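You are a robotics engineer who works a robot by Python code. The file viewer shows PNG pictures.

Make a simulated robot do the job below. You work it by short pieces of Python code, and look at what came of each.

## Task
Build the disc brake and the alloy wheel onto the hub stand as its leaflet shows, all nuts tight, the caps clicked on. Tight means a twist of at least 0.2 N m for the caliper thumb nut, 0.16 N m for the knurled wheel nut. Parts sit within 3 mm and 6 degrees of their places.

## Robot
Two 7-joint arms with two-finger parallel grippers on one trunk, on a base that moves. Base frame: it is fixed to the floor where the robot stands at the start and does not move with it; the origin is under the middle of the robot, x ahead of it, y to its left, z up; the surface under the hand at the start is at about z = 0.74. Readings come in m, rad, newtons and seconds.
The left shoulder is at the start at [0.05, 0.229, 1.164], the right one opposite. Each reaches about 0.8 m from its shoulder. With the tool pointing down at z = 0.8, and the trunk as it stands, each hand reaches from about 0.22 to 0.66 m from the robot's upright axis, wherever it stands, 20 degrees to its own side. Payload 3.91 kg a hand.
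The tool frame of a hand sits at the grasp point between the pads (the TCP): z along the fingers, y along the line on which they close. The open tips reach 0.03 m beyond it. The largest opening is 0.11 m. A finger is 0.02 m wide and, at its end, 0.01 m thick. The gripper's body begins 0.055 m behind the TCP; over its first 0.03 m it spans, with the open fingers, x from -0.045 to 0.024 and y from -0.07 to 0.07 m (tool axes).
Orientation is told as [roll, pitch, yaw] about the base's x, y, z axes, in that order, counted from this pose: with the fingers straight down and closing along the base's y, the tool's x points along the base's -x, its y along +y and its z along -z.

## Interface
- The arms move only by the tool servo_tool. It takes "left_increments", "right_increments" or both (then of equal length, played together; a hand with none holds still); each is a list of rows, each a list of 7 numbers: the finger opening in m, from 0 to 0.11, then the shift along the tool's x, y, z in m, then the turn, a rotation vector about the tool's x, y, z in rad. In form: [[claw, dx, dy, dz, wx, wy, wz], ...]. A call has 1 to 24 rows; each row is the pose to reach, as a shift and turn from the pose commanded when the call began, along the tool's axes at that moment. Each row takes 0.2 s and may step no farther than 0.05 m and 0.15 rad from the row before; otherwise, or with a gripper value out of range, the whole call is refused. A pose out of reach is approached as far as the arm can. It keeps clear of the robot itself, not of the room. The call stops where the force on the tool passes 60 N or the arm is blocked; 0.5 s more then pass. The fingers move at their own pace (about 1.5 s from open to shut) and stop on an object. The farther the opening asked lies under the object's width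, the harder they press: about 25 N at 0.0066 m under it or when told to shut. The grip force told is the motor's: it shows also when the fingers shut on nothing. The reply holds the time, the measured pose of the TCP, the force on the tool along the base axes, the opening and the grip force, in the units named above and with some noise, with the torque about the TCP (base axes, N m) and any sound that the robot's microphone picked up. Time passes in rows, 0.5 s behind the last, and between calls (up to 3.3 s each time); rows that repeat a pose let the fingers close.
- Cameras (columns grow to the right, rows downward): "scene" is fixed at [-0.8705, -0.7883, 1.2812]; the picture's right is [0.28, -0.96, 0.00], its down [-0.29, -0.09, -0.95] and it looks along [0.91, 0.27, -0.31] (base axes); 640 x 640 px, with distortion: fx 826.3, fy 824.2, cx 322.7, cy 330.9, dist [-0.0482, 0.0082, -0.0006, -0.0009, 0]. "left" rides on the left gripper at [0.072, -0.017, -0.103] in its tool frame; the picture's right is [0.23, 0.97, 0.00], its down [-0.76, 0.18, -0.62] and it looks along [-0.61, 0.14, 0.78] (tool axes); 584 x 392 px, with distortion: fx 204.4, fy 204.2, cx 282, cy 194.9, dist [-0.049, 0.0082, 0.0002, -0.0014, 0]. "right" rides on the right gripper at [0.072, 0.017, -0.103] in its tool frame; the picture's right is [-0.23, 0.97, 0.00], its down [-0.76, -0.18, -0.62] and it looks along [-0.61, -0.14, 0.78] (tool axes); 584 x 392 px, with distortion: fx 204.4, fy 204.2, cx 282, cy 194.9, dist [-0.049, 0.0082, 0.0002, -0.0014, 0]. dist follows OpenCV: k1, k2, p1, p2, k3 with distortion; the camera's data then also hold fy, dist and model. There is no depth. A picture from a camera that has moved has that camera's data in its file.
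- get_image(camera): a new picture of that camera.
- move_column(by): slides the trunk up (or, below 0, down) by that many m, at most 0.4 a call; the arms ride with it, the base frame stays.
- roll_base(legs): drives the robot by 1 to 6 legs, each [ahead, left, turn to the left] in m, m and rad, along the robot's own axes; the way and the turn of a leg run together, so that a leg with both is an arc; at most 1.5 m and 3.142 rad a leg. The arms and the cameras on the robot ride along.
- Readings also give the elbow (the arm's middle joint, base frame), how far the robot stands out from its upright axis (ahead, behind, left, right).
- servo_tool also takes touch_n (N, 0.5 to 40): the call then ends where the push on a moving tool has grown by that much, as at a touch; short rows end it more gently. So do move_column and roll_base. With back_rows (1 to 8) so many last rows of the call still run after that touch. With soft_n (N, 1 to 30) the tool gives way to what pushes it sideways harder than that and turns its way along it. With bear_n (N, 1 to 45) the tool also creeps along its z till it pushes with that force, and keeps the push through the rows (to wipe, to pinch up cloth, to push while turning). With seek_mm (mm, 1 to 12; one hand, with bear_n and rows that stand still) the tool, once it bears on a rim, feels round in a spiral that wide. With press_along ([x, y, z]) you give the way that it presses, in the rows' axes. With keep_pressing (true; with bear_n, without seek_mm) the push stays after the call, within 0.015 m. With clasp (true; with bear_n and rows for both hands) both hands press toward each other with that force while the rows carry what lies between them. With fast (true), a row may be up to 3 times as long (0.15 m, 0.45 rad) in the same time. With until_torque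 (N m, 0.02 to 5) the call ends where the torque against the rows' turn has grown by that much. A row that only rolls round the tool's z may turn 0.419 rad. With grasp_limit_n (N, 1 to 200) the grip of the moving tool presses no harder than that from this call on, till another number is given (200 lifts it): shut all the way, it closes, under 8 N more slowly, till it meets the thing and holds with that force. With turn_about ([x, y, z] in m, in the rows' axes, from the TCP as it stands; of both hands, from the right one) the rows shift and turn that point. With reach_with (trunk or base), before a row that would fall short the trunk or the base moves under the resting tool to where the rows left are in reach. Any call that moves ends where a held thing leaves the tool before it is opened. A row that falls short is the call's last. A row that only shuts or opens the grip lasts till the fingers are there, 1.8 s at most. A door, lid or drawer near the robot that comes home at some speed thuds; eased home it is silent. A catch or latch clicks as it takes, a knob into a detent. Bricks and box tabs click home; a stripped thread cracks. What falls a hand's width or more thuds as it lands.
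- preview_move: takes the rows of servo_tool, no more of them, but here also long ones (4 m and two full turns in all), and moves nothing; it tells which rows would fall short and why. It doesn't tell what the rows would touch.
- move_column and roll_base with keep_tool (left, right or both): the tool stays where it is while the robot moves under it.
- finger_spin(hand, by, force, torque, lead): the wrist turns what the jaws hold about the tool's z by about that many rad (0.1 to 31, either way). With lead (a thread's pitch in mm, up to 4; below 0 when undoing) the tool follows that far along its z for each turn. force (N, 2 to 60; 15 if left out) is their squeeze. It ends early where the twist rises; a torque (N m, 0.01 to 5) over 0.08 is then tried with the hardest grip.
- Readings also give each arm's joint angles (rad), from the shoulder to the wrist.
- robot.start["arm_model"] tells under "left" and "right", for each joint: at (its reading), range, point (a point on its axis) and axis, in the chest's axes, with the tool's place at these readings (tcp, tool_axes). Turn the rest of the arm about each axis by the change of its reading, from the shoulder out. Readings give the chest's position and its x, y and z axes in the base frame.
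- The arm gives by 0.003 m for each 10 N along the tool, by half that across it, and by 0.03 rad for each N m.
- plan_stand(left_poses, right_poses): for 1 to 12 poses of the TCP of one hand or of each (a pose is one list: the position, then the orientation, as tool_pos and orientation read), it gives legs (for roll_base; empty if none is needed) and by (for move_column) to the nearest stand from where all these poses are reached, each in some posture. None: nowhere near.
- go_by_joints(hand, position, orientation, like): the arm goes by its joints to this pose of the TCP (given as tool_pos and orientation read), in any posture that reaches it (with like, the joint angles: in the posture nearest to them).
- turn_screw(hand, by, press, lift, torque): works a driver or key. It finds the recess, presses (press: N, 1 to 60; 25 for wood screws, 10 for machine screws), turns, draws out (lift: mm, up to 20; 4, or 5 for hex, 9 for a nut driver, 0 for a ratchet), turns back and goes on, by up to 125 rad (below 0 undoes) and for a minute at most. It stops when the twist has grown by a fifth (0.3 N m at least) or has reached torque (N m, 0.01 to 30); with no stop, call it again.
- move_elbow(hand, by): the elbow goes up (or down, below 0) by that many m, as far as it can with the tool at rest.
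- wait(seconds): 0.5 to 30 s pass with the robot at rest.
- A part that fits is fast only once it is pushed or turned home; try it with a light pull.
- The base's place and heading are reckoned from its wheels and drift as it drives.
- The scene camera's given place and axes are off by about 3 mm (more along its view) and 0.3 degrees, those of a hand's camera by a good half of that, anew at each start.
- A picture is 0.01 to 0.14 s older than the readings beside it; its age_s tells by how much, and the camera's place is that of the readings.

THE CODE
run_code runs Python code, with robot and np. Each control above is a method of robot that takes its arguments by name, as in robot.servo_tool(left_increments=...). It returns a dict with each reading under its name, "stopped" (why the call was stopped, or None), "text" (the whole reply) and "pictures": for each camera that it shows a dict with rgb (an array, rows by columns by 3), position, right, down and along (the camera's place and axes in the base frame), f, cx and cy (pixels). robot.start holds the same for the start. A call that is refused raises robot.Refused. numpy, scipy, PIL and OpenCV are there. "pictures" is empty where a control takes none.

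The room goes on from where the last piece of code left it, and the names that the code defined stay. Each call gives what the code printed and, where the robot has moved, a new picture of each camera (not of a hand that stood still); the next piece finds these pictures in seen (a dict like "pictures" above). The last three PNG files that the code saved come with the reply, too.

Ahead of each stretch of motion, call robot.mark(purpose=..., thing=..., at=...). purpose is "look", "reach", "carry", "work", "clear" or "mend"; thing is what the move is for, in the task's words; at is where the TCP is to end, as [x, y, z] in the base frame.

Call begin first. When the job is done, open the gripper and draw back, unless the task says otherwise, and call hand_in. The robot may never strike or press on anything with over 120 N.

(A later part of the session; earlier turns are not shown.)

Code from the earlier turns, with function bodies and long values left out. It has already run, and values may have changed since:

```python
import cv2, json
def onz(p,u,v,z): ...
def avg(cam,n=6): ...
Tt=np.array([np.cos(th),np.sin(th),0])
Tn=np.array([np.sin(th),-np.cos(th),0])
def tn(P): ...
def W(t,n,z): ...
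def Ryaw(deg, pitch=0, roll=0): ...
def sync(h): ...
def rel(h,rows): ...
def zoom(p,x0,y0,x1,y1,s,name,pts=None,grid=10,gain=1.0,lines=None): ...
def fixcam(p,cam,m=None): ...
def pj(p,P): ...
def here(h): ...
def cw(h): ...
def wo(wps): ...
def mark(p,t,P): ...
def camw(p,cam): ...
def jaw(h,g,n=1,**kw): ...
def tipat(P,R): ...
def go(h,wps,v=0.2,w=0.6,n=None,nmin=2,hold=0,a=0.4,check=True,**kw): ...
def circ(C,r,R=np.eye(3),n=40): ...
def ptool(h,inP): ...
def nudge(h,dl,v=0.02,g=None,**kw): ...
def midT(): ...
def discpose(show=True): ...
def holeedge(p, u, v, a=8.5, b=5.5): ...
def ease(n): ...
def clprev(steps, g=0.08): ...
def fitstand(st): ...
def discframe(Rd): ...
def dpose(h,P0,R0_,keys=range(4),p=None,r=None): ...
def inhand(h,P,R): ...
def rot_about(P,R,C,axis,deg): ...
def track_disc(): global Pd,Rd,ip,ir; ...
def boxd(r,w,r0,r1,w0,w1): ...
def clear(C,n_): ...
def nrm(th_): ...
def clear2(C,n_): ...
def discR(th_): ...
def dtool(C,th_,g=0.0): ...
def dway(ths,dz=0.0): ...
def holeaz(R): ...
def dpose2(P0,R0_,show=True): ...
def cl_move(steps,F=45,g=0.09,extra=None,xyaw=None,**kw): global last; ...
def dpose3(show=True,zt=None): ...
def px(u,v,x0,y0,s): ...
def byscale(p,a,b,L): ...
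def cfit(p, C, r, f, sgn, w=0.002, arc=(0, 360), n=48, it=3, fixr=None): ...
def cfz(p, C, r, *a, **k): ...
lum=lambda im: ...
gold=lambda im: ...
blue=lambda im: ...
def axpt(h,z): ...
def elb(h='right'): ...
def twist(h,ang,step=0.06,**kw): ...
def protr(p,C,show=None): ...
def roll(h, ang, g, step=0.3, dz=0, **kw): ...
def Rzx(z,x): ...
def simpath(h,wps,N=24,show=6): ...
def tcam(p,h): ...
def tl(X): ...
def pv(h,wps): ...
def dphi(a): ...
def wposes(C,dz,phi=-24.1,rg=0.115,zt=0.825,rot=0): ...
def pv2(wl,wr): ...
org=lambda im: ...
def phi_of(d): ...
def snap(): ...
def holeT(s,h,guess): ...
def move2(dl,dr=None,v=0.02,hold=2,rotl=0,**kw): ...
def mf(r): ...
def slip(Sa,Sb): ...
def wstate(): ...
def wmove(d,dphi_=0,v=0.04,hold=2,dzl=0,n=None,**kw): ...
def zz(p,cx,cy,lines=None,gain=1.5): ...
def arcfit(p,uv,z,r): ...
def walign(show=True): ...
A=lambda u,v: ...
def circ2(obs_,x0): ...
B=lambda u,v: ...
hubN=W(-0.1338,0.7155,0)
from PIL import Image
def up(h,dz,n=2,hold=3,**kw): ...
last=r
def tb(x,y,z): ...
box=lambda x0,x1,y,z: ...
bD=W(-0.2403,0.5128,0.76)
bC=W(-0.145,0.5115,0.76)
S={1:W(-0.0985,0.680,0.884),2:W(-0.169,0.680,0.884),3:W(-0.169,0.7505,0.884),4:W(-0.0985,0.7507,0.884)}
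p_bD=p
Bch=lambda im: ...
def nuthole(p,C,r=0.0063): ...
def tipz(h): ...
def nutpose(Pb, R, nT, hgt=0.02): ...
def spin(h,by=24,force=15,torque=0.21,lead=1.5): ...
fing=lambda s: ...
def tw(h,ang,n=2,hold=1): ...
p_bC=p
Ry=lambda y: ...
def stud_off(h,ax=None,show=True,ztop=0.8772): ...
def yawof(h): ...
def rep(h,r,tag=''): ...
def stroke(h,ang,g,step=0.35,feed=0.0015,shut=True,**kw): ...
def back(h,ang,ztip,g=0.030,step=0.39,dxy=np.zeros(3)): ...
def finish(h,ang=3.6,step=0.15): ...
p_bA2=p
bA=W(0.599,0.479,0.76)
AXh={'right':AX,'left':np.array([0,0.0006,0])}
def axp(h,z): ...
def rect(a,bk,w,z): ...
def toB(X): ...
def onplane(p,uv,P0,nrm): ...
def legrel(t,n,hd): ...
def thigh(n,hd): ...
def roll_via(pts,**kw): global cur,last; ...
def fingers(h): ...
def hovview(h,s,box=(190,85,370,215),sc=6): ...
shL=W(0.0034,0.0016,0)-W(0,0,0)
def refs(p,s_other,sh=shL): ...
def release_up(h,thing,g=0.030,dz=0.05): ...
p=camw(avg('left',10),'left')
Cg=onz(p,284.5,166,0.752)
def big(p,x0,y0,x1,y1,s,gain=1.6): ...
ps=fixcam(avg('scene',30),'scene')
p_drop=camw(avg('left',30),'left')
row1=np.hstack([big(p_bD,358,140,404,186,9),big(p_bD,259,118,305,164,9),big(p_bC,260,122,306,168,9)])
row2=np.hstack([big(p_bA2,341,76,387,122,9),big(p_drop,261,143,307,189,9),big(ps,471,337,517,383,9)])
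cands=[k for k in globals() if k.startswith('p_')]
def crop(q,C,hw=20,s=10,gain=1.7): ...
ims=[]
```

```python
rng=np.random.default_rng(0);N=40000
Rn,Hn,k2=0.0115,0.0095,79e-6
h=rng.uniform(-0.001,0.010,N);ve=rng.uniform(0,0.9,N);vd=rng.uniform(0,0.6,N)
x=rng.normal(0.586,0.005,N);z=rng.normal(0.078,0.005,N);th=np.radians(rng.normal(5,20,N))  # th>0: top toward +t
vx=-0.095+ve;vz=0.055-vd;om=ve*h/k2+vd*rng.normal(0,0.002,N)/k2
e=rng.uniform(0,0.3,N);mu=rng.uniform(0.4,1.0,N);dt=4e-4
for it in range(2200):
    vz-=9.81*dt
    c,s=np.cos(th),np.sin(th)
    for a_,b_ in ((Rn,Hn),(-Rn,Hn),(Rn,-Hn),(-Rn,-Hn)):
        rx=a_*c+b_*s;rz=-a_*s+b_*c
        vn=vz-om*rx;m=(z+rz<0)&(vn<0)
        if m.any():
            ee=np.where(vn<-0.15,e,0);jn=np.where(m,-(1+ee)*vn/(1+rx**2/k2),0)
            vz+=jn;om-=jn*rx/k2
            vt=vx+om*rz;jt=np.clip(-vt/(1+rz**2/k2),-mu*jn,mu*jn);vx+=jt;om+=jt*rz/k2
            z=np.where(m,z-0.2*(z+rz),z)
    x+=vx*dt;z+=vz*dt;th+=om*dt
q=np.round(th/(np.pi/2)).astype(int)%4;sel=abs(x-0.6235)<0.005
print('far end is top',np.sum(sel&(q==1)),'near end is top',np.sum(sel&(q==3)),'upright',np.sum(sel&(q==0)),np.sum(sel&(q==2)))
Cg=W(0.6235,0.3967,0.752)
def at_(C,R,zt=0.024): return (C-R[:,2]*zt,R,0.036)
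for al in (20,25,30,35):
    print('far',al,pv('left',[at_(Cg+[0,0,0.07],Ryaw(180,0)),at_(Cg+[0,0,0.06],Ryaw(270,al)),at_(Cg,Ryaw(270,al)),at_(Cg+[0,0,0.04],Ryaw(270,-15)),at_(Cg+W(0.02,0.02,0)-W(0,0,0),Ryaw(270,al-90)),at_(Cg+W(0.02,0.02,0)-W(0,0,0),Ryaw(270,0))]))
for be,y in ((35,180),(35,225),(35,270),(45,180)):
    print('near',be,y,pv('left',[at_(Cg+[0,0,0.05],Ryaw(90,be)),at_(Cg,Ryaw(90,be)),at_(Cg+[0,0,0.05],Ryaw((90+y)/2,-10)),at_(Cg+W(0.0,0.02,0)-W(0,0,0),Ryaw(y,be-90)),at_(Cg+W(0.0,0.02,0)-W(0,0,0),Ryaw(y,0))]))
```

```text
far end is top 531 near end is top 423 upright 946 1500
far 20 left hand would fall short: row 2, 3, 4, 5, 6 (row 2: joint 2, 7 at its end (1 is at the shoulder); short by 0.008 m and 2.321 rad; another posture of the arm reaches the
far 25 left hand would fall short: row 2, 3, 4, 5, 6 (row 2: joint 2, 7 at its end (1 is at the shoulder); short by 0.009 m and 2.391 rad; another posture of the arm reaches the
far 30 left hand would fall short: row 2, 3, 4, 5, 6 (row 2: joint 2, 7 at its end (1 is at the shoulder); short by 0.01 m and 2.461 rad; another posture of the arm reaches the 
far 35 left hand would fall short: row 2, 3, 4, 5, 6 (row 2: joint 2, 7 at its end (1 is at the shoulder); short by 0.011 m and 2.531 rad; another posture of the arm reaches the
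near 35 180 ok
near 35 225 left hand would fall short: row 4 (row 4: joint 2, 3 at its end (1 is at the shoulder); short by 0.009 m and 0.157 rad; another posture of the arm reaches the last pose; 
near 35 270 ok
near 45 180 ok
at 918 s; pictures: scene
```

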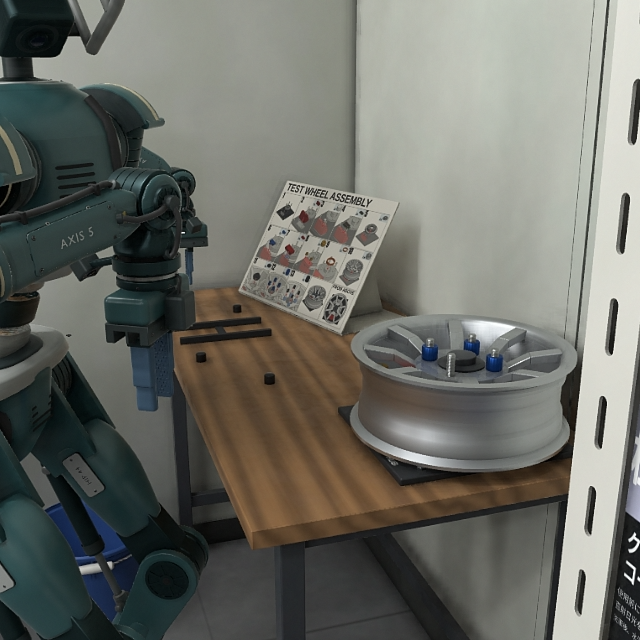

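```python
_rel0=rel
def rel(h,rows):
    out=_rel0(h,rows);pv_=np.zeros(3)
    for r_ in out:
        v=np.array(r_[4:7]);n=np.linalg.norm(v)
        if n>1e-6:
            alt=v*(1-2*np.pi/n)
            if np.linalg.norm(alt-pv_)<np.linalg.norm(v-pv_): v=alt
        r_[4:7]=[float(x) for x in v];pv_=v
    return out
sync('left')
def pvf(h,wps): 
    t=robot.preview_move(**{h+'_increments':rel(h,wo(wps))})['text'];return 'ok' if 'every row' in t else t[:420]
for al in (20,25,30,35,40):
    print('far',al,pvf('left',[at_(Cg+[0,0,0.07],Ryaw(180,0)),at_(Cg+[0,0,0.06],Ryaw(270,al)),at_(Cg,Ryaw(270,al)),at_(Cg+[0,0,0.04],Ryaw(270,-15)),at_(Cg+W(0.02,0.02,0)-W(0,0,0),Ryaw(270,al-90)),at_(Cg+W(0.02,0.02,0)-W(0,0,0),Ryaw(270,0))]))
```

```text
far 20 ok
far 25 ok
far 30 ok
far 35 ok
far 40 left hand would fall short: row 3 (row 3: the arm is stretched; short by 0.028 m and 0.0 rad; another posture of the arm reaches the last pose; with reach_with the robot looks for a place from which the rows are in reach)
at 918 s; pictures: scene
```

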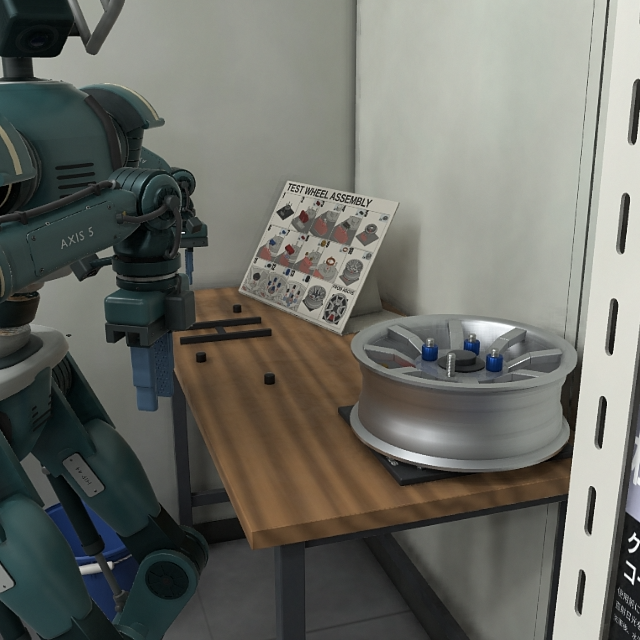

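```python
print('batten',tn(onz(p_drop,335,68,0.755)),tn(onz(p_drop,100,12,0.755)),tn(onz(p_drop,335,68,0.74)))
print('frame foot',tn(onz(p_drop,408,124,0.0)),tn(onz(p_drop,468,19,0.0)),tn(onz(p_drop,488,146,0.0)))
for a,b_ in (((497,190),(545,168)),):
    pass
# nut ends
for uv in ((284.3,158.3),(284,166.5)): print(tn(onz(p_drop,*uv,0.7518)))
Cg=W(0.6235,0.3967,0.7518)
def lying(C,u,r=0.012,L=0.02):
    v=np.cross([0,0,1.],u);a=np.linspace(0,2*np.pi,40)[:,None]
    return [C+u*s*L/2+r*(np.cos(a)*v+np.sin(a)*np.array([0,0,1.])) for s in (-1,1)]+[C-u*L/2+0.0063*(np.cos(a)*v+np.sin(a)*np.array([0,0,1.]))]
zoom(p_drop,255,135,315,195,14,'b.png',gain=1.5,lines=lying(Cg,Tt));
```

```text
batten [0.5171 0.3769 0.755 ] [0.5192 0.565  0.755 ] [0.5179 0.3731 0.74  ]
frame foot [ 0.6948 -0.2441  0.    ] [ 0.2867 -0.2385  0.    ] [ 0.6925 -0.7416  0.    ]
[0.6139 0.3991 0.7518]
[0.6244 0.397  0.7518]
at 918 s; pictures: b.png
```

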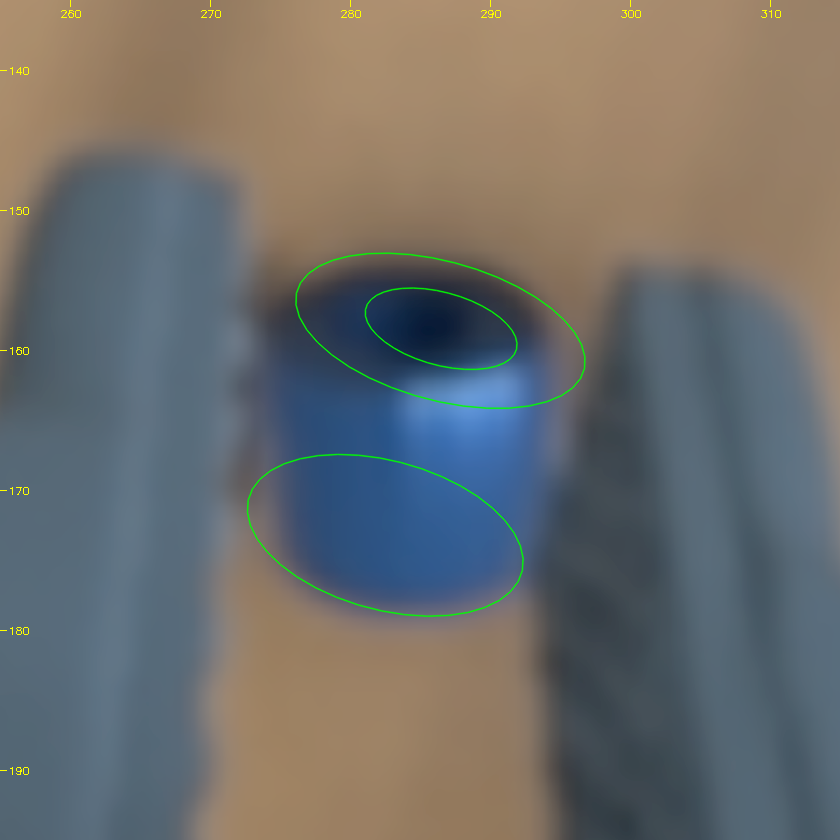

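```python
def udir(a): return Tt*np.cos(np.radians(a))-Tn*np.sin(np.radians(a))
ims=[]
for a in (12,17,22):
    ims.append(zoom(p_drop,268,148,302,186,12,None,gain=1.5,lines=lying(W(0.6237,0.3969,0.7518),udir(a),r=0.0116),grid=0))
Image.fromarray(np.hstack(ims)).save('b.png')
al=32;yw=287
print(pvf('left',[at_(Cg+[0,0,0.07],Ryaw(180,0)),at_(Cg+[0,0,0.06],Ryaw(yw,al)),at_(Cg,Ryaw(yw,al)),at_(Cg+[0,0,0.04],Ryaw(275,-15)),at_(Cg+W(0.02,0.03,0)-W(0,0,0),Ryaw(265,al-90)),at_(Cg+W(0.02,0.03,0)-W(0,0,0),Ryaw(265,0))]))
print(tn(Ryaw(yw,al)[:,0]),tn(udir(17)))
```

```text
ok
[ 0.811  -0.2479 -0.5299] [ 0.9563 -0.2924  0.    ]
at 918 s; pictures: scene, b.png
```

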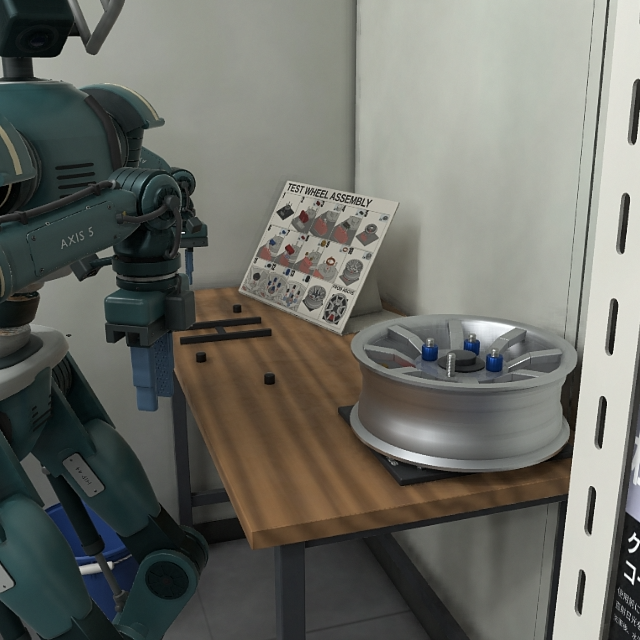

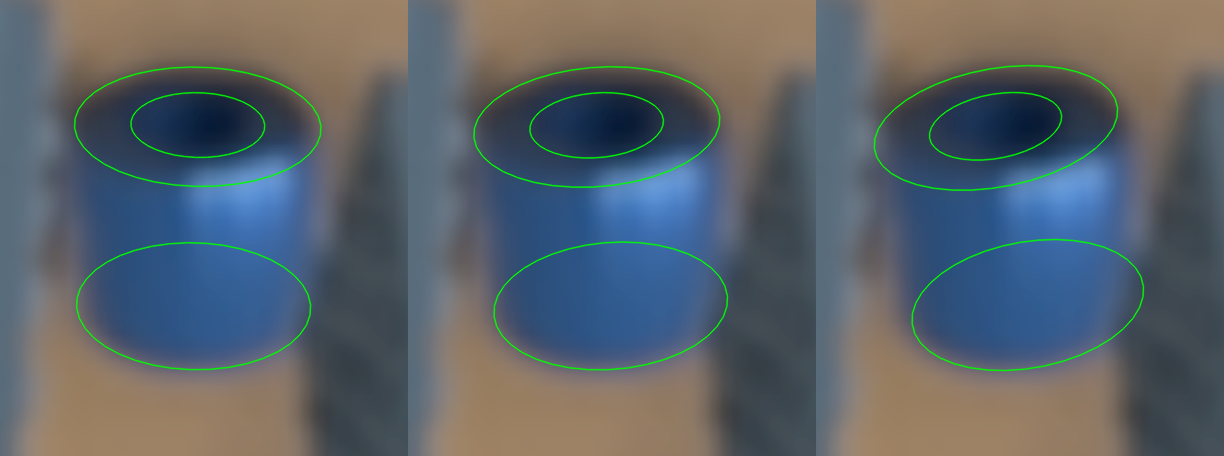

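```python
Cg=W(0.6237,0.3969,0.7518);cT=np.array([-0.002,0.0006,0.0245])
RP=Ryaw(285,32)
mark('mend','knurled wheel nut',Cg-RP@cT)
wp=[(Cg+[0,0,0.075]-Ryaw(170)@cT,Ryaw(170),0.038),(Cg+[0,0,0.065]-Ryaw(245,12)@cT,Ryaw(245,12),0.038),(Cg+[0,0,0.045]-RP@cT,RP,0.038),(Cg+[0,0,0.028]-RP@cT,RP,0.038)]
r=go('left',wp,v=0.1,w=0.7)
p=camw(avg('left',10),'left');p_ly=p
uv=pj(p,Cg[None])[0];print(uv,tn(ptool('left',cT)))
zoom(p,uv[0]-45,uv[1]-40,uv[0]+45,uv[1]+40,10,'a.png',gain=1.5,lines=lying(Cg,-udir(15),r=0.0116));
```

```text
left tnz [0.6367 0.3913 0.8002] rpy [  0.3 -32.1 -75.2] err mm [-1.  -1.2  0.7] F [ 0.3 -0.1 -0.2] T [-0.    0.02 -0.01] w 0.0383 0.1
  > left joints allow a turn about the tool's z of: [3.84, -2.269]
  > stops so far: 3
[288.9665 135.6099] [0.6227 0.3957 0.7805]
at 924 s; pictures: scene, left, a.png
```

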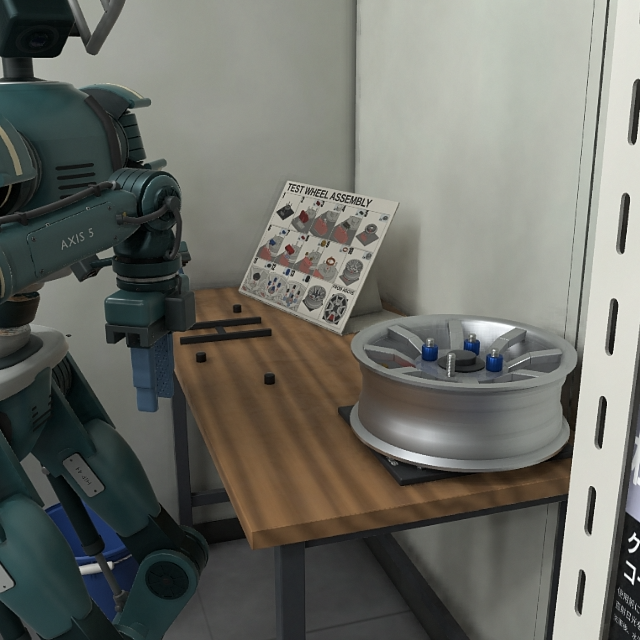

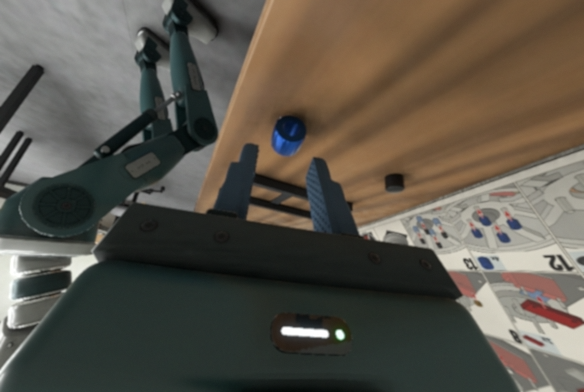

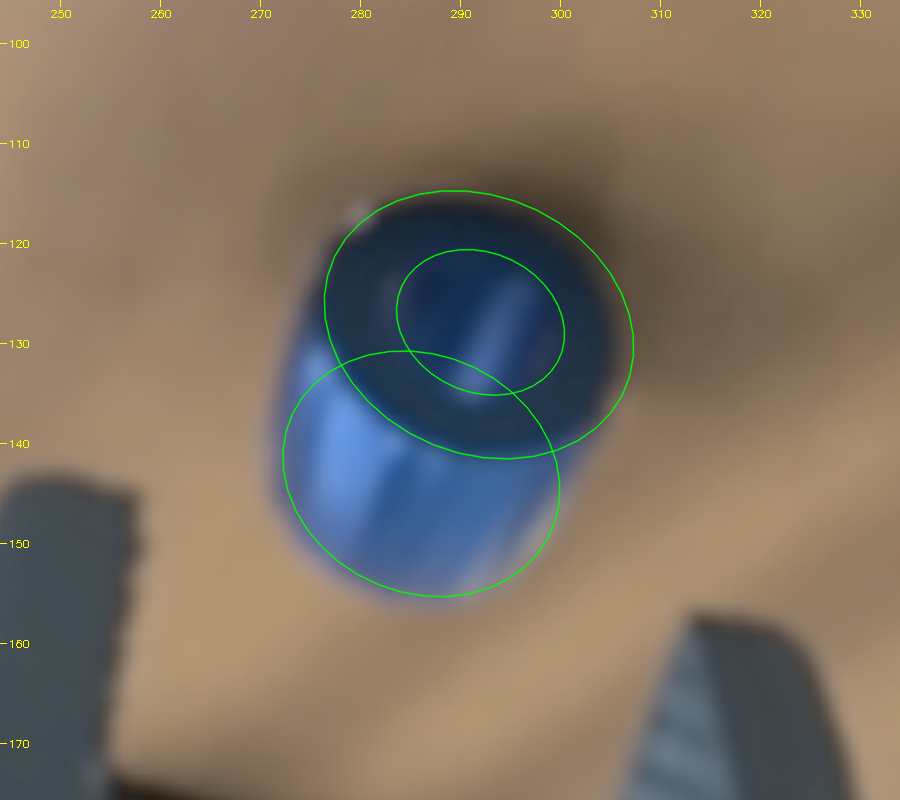

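```python
Cg=W(0.6232,0.3960,0.7518)
d=Cg-ptool('left',cT);print(np.round(d,4))
r=nudge('left',[d],v=0.025,touch_n=3)
p=camw(avg('left',10),'left');Cc=ptool('left',cT);uv=pj(p,Cc[None])[0];print(tn(Cc))
zoom(p,uv[0]-45,uv[1]-40,uv[0]+45,uv[1]+40,10,'a.png',gain=1.5,lines=lying(Cc,-udir(15),r=0.0116));
```

```text
[ 0.0006  0.0001 -0.0287]
left tnz [0.6374 0.3932 0.7709] rpy [  0.3 -32.1 -75.3] err mm [-0.8  0.4  0.1] F [-0.4 -0.6 -0.5] T [-0.   -0.01  0.03] w 0.0383 0.0
  > left joints allow a turn about the tool's z of: [3.665, -2.269]
  > stops so far: 3
[0.6234 0.3976 0.7512]
at 926 s; pictures: scene, left, a.png
```

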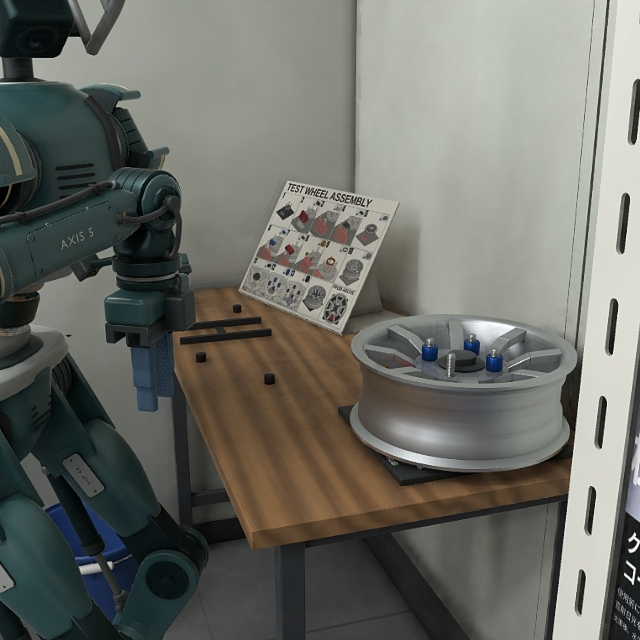

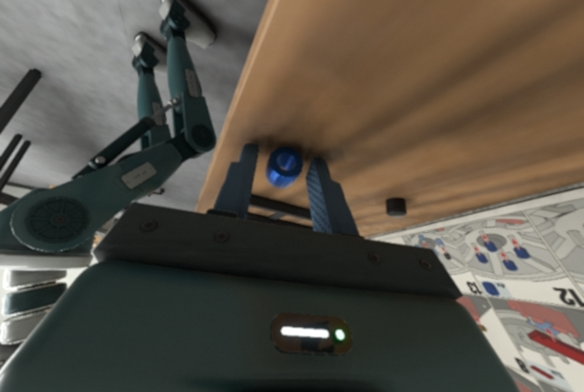

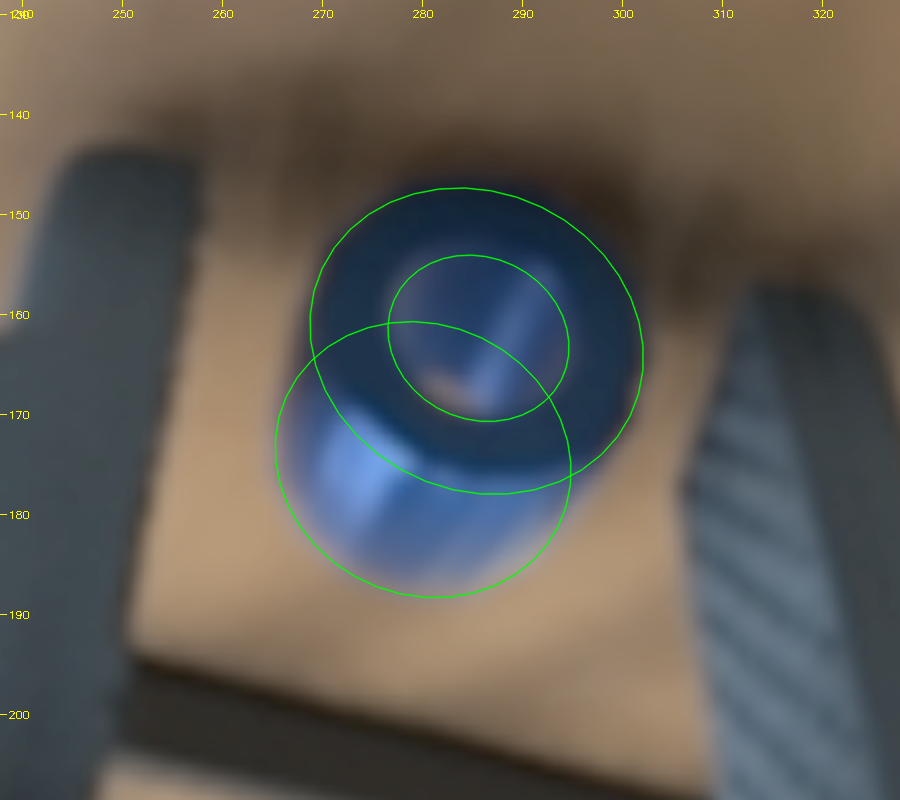

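```python
GL=0.0203
r=jaw('left',GL,3)
p=camw(avg('left',10),'left');Cc=ptool('left',cT);uv=pj(p,Cc[None])[0];print(tn(Cc));p_ly2=p
P,R=here('left');uT=R.T@udir(15);print(np.round(uT,3))
zoom(p,uv[0]-45,uv[1]-40,uv[0]+45,uv[1]+40,10,'a.png',gain=1.7,lines=lying(Cc,-udir(15),r=0.0116));
```

```text
left tnz [0.6375 0.3929 0.7709] rpy [  0.3 -32.  -75.3] err mm [-0.7  0.1  0.1] F [ 0.8 -0.5  0.2] T [0.01 0.02 0.02] w 0.0241 14.5
  > left_mean force: [-0.2, 0.33, 0.15]
  > right_mean force: [-0.19, -0.18, -0.06]
  > left joints allow a turn about the tool's z of: [3.665, -2.269]
  > stops so far: 3
[0.6235 0.3973 0.7512]
[ 0.848 -0.002 -0.531]
at 927 s; pictures: scene, left, a.png
```

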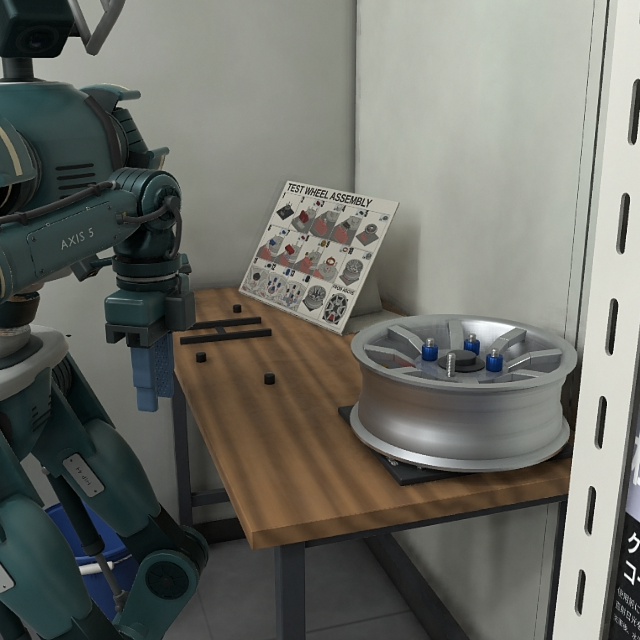

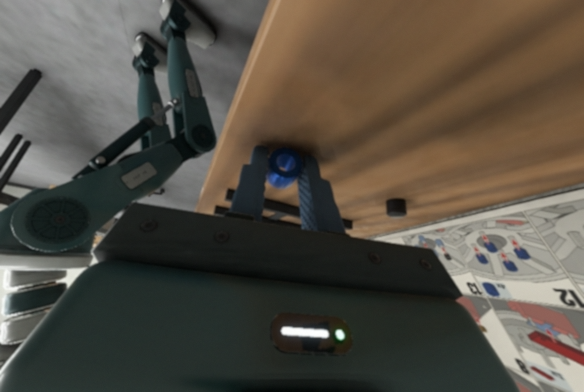

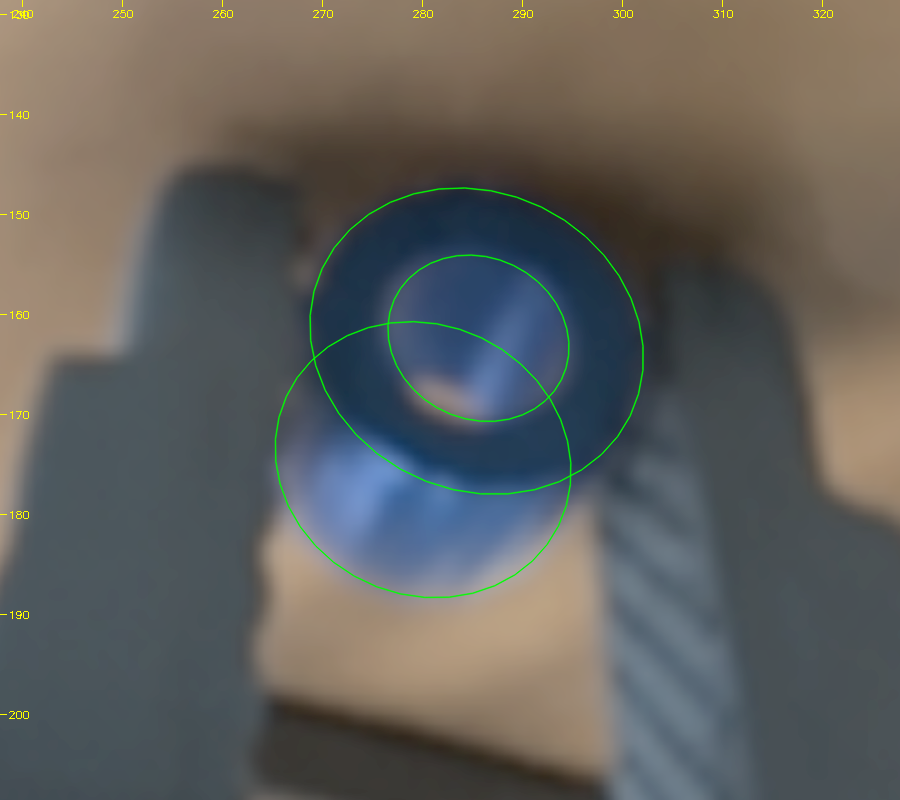

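```python
Cd=W(0.643,0.417,0.750);RD2=Ryaw(272,-58)
print(np.round(RD2@uT,3))
mark('mend','knurled wheel nut',Cd-RD2@cT)
wp=[(Cc+[0,0,0.014]-RP@cT,RP,GL)]
for f in (0.25,0.5,0.75,1.0):
    R_=Ryaw(285-13*f,32-90*f);wp.append((Cc*(1-f)+Cd*f+[0,0,0.016]-R_@cT,R_,GL))
r=go('left',wp,v=0.06,w=0.45)
p=camw(avg('left',10),'left');Cc2=ptool('left',cT);uv=pj(p,Cc2[None])[0];print(tn(Cc2))
zoom(p,uv[0]-45,uv[1]-40,uv[0]+45,uv[1]+40,10,'a.png',gain=1.5,lines=[circ(Cc2+[0,0,0.01],0.0116),circ(Cc2+[0,0,0.01],0.0063),circ(Cc2-[0,0,0.01],0.0116)]);
```

```text
[-0.002  0.001  1.   ]
left tnz [0.6228 0.4165 0.7827] rpy [  0.5  58.  -87.8] err mm [-0.5 -0.6  2. ] F [ 0.6  0.  -0.3] T [ 0.02  0.   -0.01] w 0.0241 15.3
  > left joints allow a turn about the tool's z of: [6.109, 0.0]
  > stops so far: 3
[0.6425 0.4165 0.768 ]
at 932 s; pictures: scene, left, a.png
```

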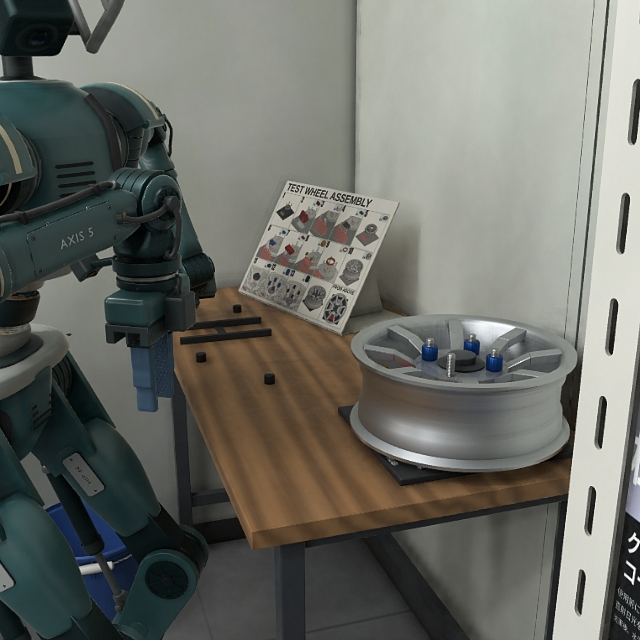

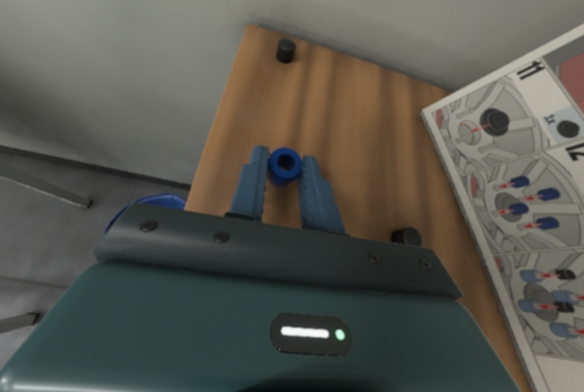

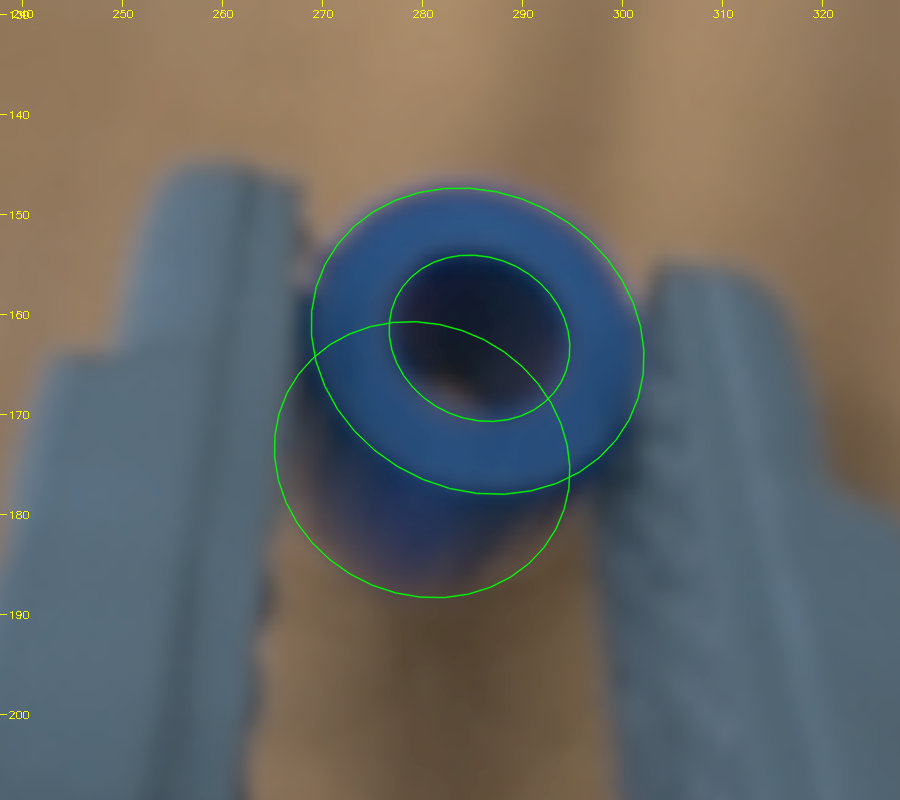

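```python
p_cap4=p
r=nudge('left',[np.array([0,0,-0.021])],v=0.015,touch_n=2.5)
Cs=ptool('left',cT);print(tn(Cs))
assert Cs[2]<0.7545
jaw('left',0.038,1,quiet=True);sync('left')
p=camw(avg('left',8),'left');C1,r1,e,n=nuthole(p,np.r_[Cs[:2],0.76]);print('nut',tn(C1),r1,e)
uv=pj(p,C1[None])[0]
zoom(p,uv[0]-45,uv[1]-40,uv[0]+45,uv[1]+40,10,'a.png',gain=1.5,lines=[circ(C1,0.0116),circ(C1,0.0063),circ(C1-[0,0,0.02],0.0116)]);
```

```text
left tnz [0.6232 0.416  0.7648] rpy [  0.2  58.  -88.1] err mm [0. 0. 0.] F [-0.6 -0.3  1.1] T [0.02 0.03 0.  ] w 0.0241 14.4
  > left joints allow a turn about the tool's z of: [5.934, 0.0]
  > stops so far: 3
  > stopped in row 9 (left hand): the force on the tool changed by as much as was asked; the commanded pose now lies on the row's line, as far along as the tool got
STOPPED stopped in row 9 (left hand): the force on the tool changed by as much as was asked; the commanded pose now lies on the row's line, as far along as the tool got
[0.6429 0.416  0.7502]
nut [0.6435 0.4148 0.76  ] 0.006063284716985213 0.061506653164344026
at 935 s; pictures: scene, left, a.png
```

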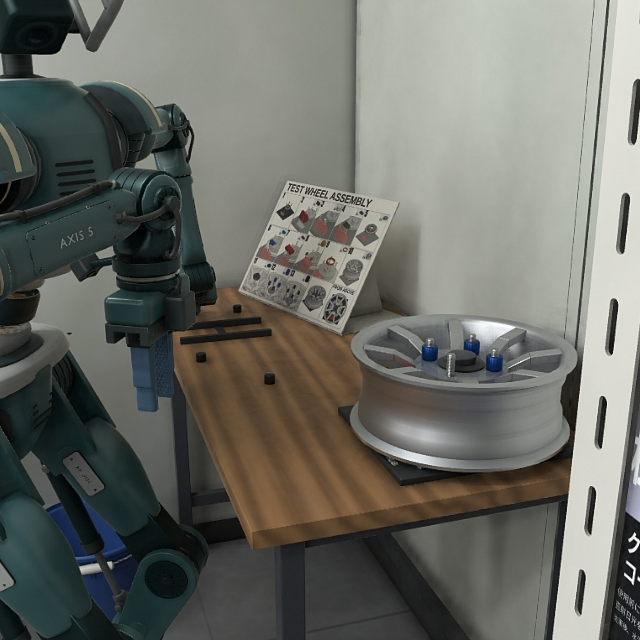

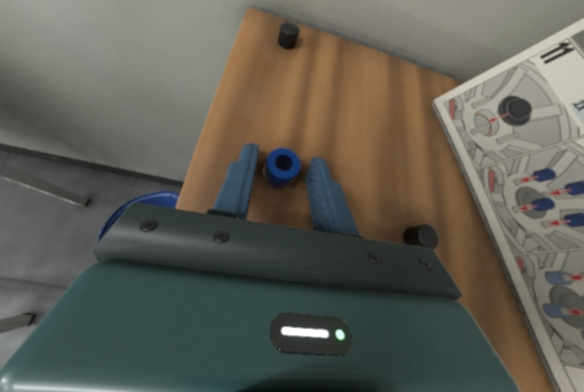

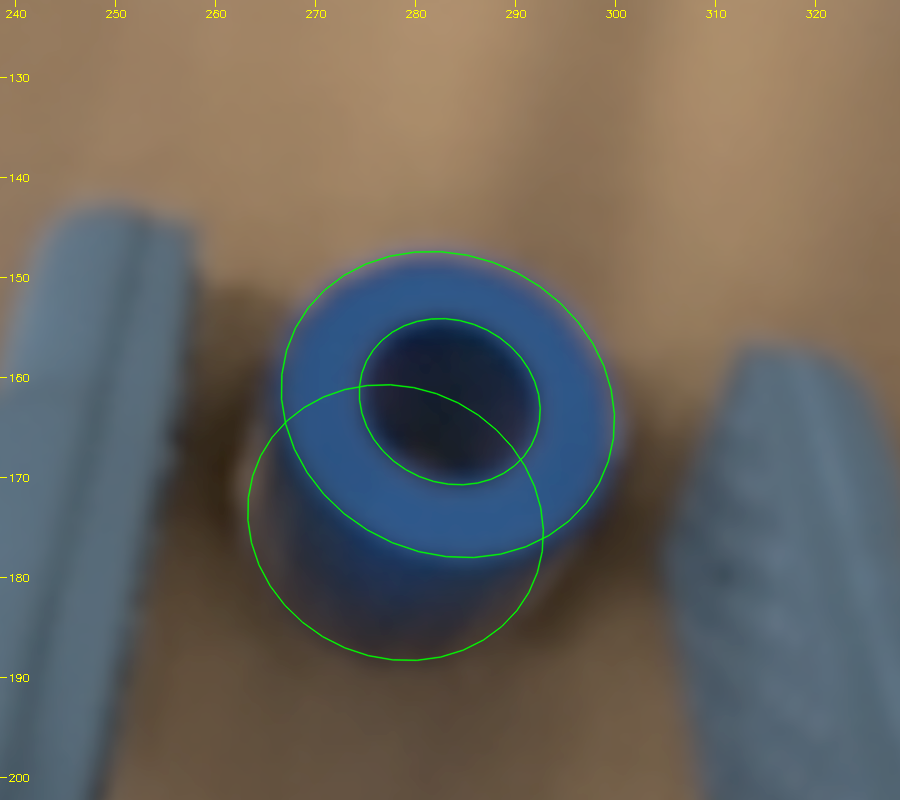

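```python
p_cap4b=p
Cn=C1.copy();tT=np.array([0,0.0006,0.0295])
wp=[(np.r_[Cn[:2],0.759]-Ryaw(270,-50)@cT,Ryaw(270,-50),0.038),(np.r_[Cn[:2],0.757]-Ryaw(265,-20)@tT,Ryaw(265,-20),0.038),(np.r_[Cn[:2],0.752]-Ryaw(260)@tT,Ryaw(260),0.038),(np.r_[Cn[:2],0.7435]-Ryaw(260)@tT,Ryaw(260),0.038)]
r=go('left',wp,v=0.04,w=0.5)
p=camw(avg('left',8),'left');C1,r1,e,n=nuthole(p,Cn);C1,r1,e,n=nuthole(p,C1);P,R=here('left');nT=R.T@(C1-P);print('in tool',np.round(nT,4),r1,tipz('left'))
uv=pj(p,C1[None])[0]
zoom(p,uv[0]-45,uv[1]-45,uv[0]+45,uv[1]+35,10,'a.png',gain=1.5,lines=[circ(C1,0.0116),circ(C1,0.0063),circ(C1-[0,0,0.02],0.0116)]);
```

```text
left tnz [0.6436 0.4137 0.772 ] rpy [ -0.1   0.  -99.9] err mm [-0.  -0.5 -1. ] F [0. 0. 0.] T [ 0.01 -0.03  0.  ] w 0.0381 0.0
  > left joints allow a turn about the tool's z of: [3.84, -3.142]
  > stops so far: 3
in tool [-0.0013  0.0021  0.012 ] 0.006033868238923413 0.7424834718994336
at 938 s; pictures: scene, left, a.png
```

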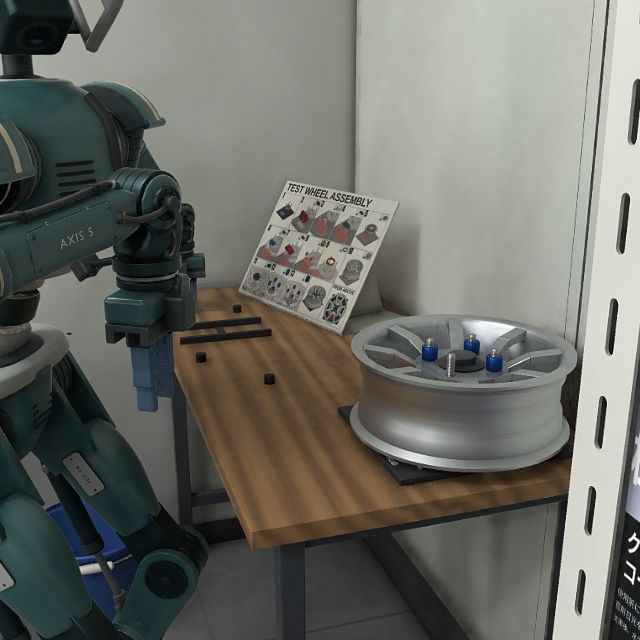

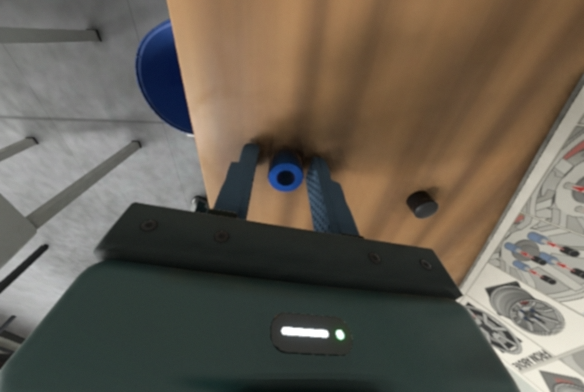

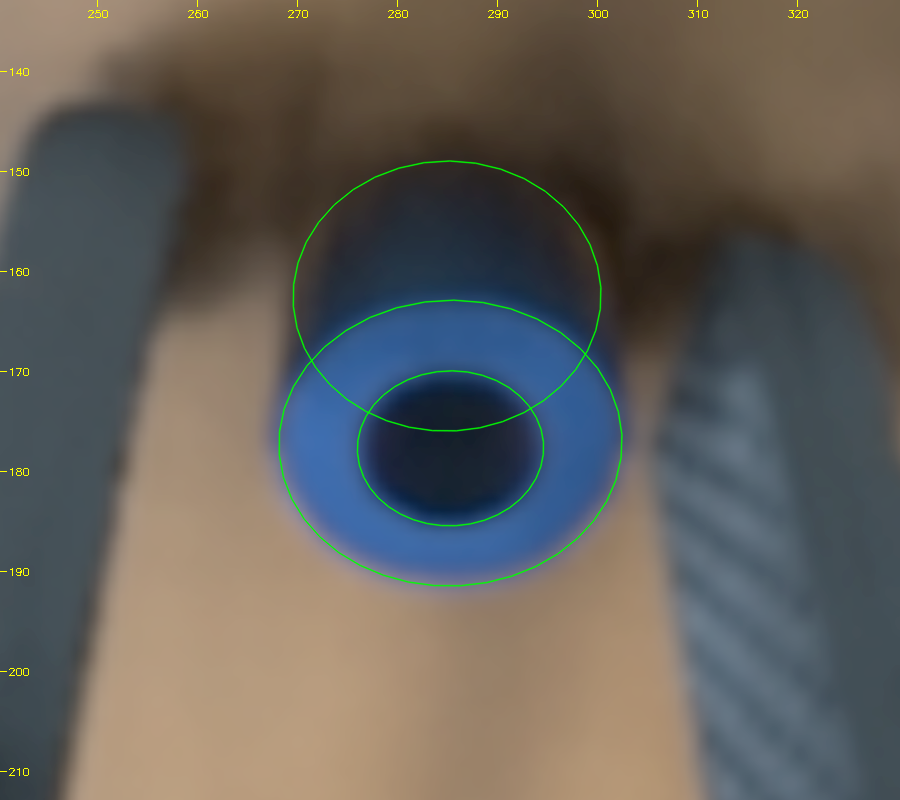

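```python
off=nT-AXh['left'];off[2]=0
nudge('left',[R@off*0.85],v=0.02,g=0.031,quiet=True)
r=jaw('left',GL,3)
p=camw(avg('left',8),'left');C1,r1,e,n=nuthole(p,C1);P,R=here('left');nutT=R.T@(C1-P);print('in tool',np.round(nutT,4),r1,e)
assert 0.022<r['left_grip_width']<0.026 and abs(nutT[0])<0.002
Rs=Ryaw(225);S2=S[2]+shL
P,R=cw('left')
wp=[(P+[0,0,0.03],R,GL),(P+[0,0,0.07]-Tt*0.02,R,GL),(tipat(W(0.50,0.45,0.88),Ryaw(252)),Ryaw(252),GL),(nutpose(W(0.08,0.60,0.93),Ryaw(232),nutT),Ryaw(232),GL),(nutpose(S2+[0,0,0.034],Rs,nutT),Rs,GL),(nutpose(S2+[0,0,0.008],Rs,nutT),Rs,GL)]
mark('carry','knurled wheel nut',nutpose(S2-[0,0,0.027],Rs,nutT))
r=go('left',wp,v=0.10,w=0.6)
assert not r['stopped']
def hov2(h,s,box):
    p=camw(avg(h,8),h);Cn=ptool(h,nutT);C1,r1,e,n=nuthole(p,Cn);print('nut',tn(Cn),tn(C1),r1,[(k,refs(p,k)) for k in S if k!=s])
    C1,r1,e,n=cfit(p,W(-0.1304,0.7172,0.8552),0.0353,lum,+1,w=0.003,fixr=0.0353);print('cap',np.round((tn(C1)-tn(hubN))[:2]*1000,1),e,n)
    print('nut off',np.round((tn(Cn)-tn(S[s]))[:2]*1000,1))
    L=[circ(Cn,0.0062),circ(np.r_[Cn[:2],0.8525],0.006)]+[circ(np.r_[Cn[:2],0.884]+S[k]-S[s],0.005) for k in S if k!=s]+[circ(np.r_[Cn[:2],0.8552]+hubN-np.r_[S[s][:2],0],0.0353)]
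    zoom(p,*box,6,'a.png',lines=L,gain=0.9)
    ps=fixcam(avg('scene',8),'scene');uv=pj(ps,S[s][None])[0]
    zoom(ps,uv[0]-25,uv[1]-30,uv[0]+25,uv[1]+25,13,'b.png',gain=1.4);return p,ps,Cn
p,ps,Cn=hov2('left',2,(190,40,380,200))
```

```text
left tnz [0.6425 0.4149 0.7724] rpy [ -0.1   0.  -99.9] err mm [ 0.2 -0.4 -0.6] F [-0.3 -0.7  0.8] T [-0.01  0.02  0.01] w 0.0238 12.1
  > left_mean force: [-0.07, 0.2, 0.67]
  > right_mean force: [-0.13, 0.05, 0.01]
  > left joints allow a turn about the tool's z of: [3.84, -3.142]
  > stops so far: 3
in tool [-0.0004  0.0006  0.0124] 0.006016072549838347 0.05675138261657109
left tnz [-0.1661  0.6845  0.9226] rpy [  -0.3    0.2 -135. ] err mm [-1.2  3.1 -1.8] F [ 0.2  1.2 -0.3] T [ 0.01 -0.01 -0.01] w 0.0238 11.6
  > left joints allow a turn about the tool's z of: [4.887, -1.047]
  > stops so far: 3
nut [-0.1668  0.6847  0.9102] [-0.1668  0.6846  0.9102] 0.006066012485352054 [(1, [('stud', array([2.4, 0.5]), 0.11, 48)]), (3, [('stud', array([1.3, 2. ]), 0.17, 44)]), (4, [])]
cap [1.7 1. ] 0.36489481087673137 48
nut off [2.2 4.7]
at 952 s; pictures: scene, left, a.png, b.png
```

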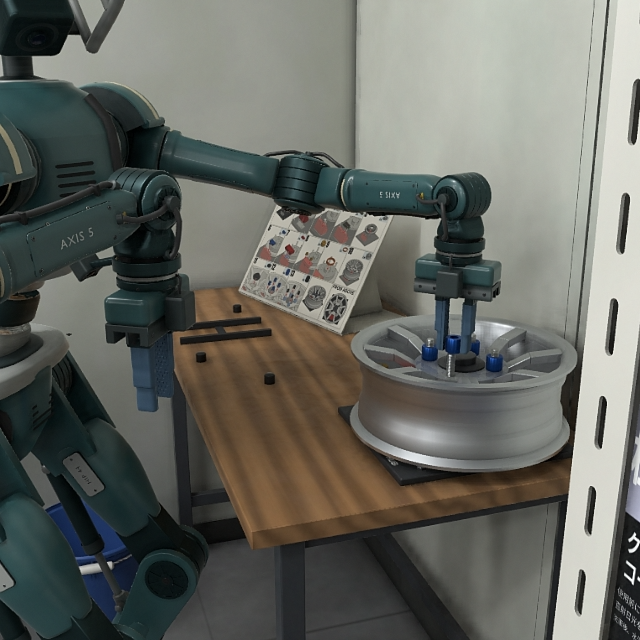

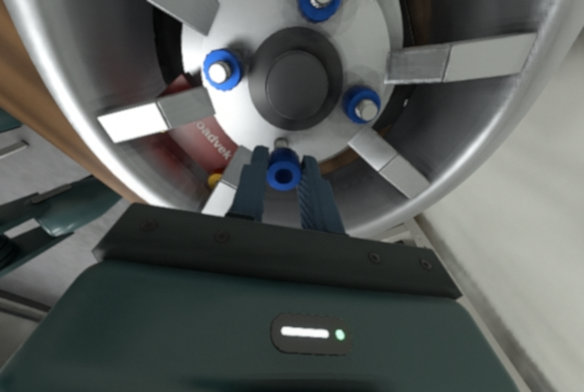

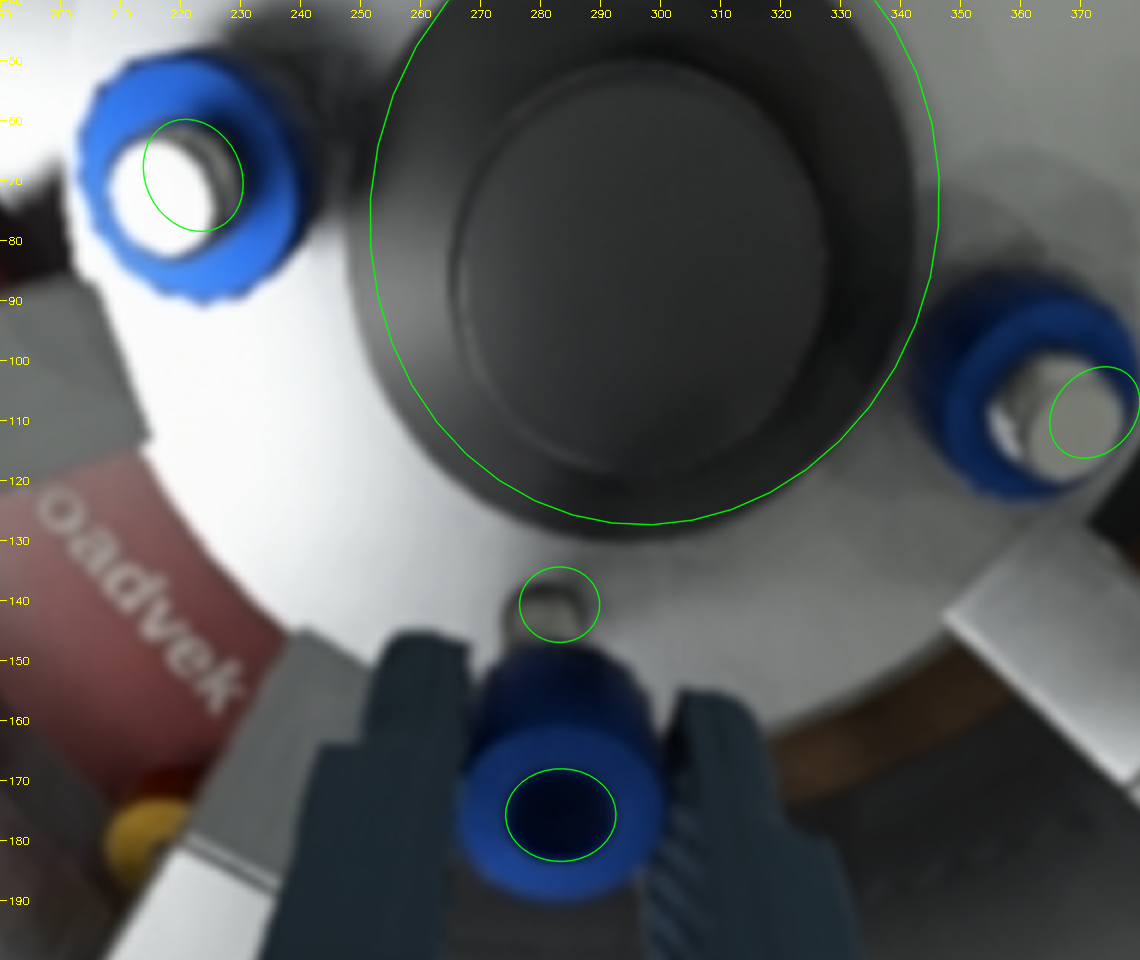

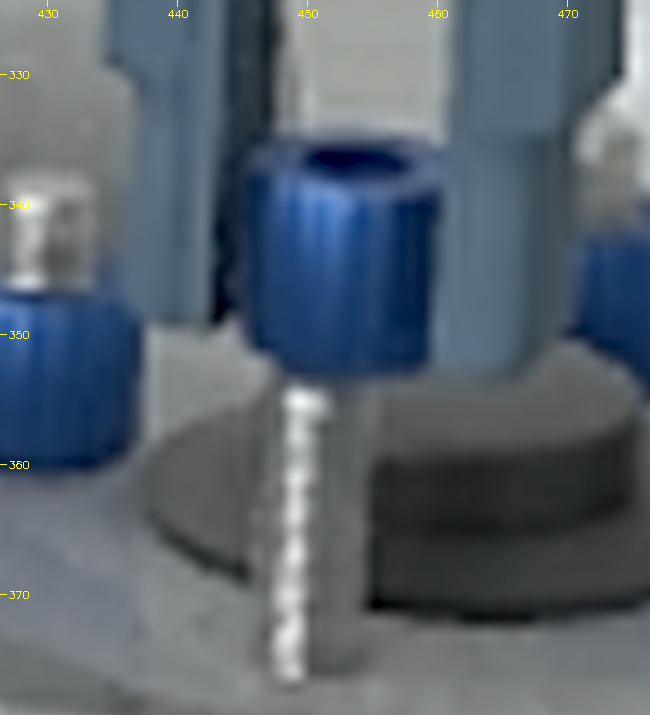

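```python
d=W(-0.0001,-0.0030,0)-W(0,0,0)
r=nudge('left',[d+[0,0,-0.001]],v=0.02,quiet=True)
p,ps,Cn=hov2('left',2,(190,40,380,200))
```

```text
nut [-0.1668  0.6809  0.9096] [-0.1668  0.6808  0.9096] 0.006075986703073113 [(1, [('stud', array([ 2.8, -0.4]), 0.06, 48)]), (3, [('stud', array([2.6, 0.5]), 0.2, 45)]), (4, [])]
cap [ 2.5 -0.3] 0.06666843188827404 47
nut off [2.2 0.9]
at 953 s; pictures: scene, a.png, b.png
```

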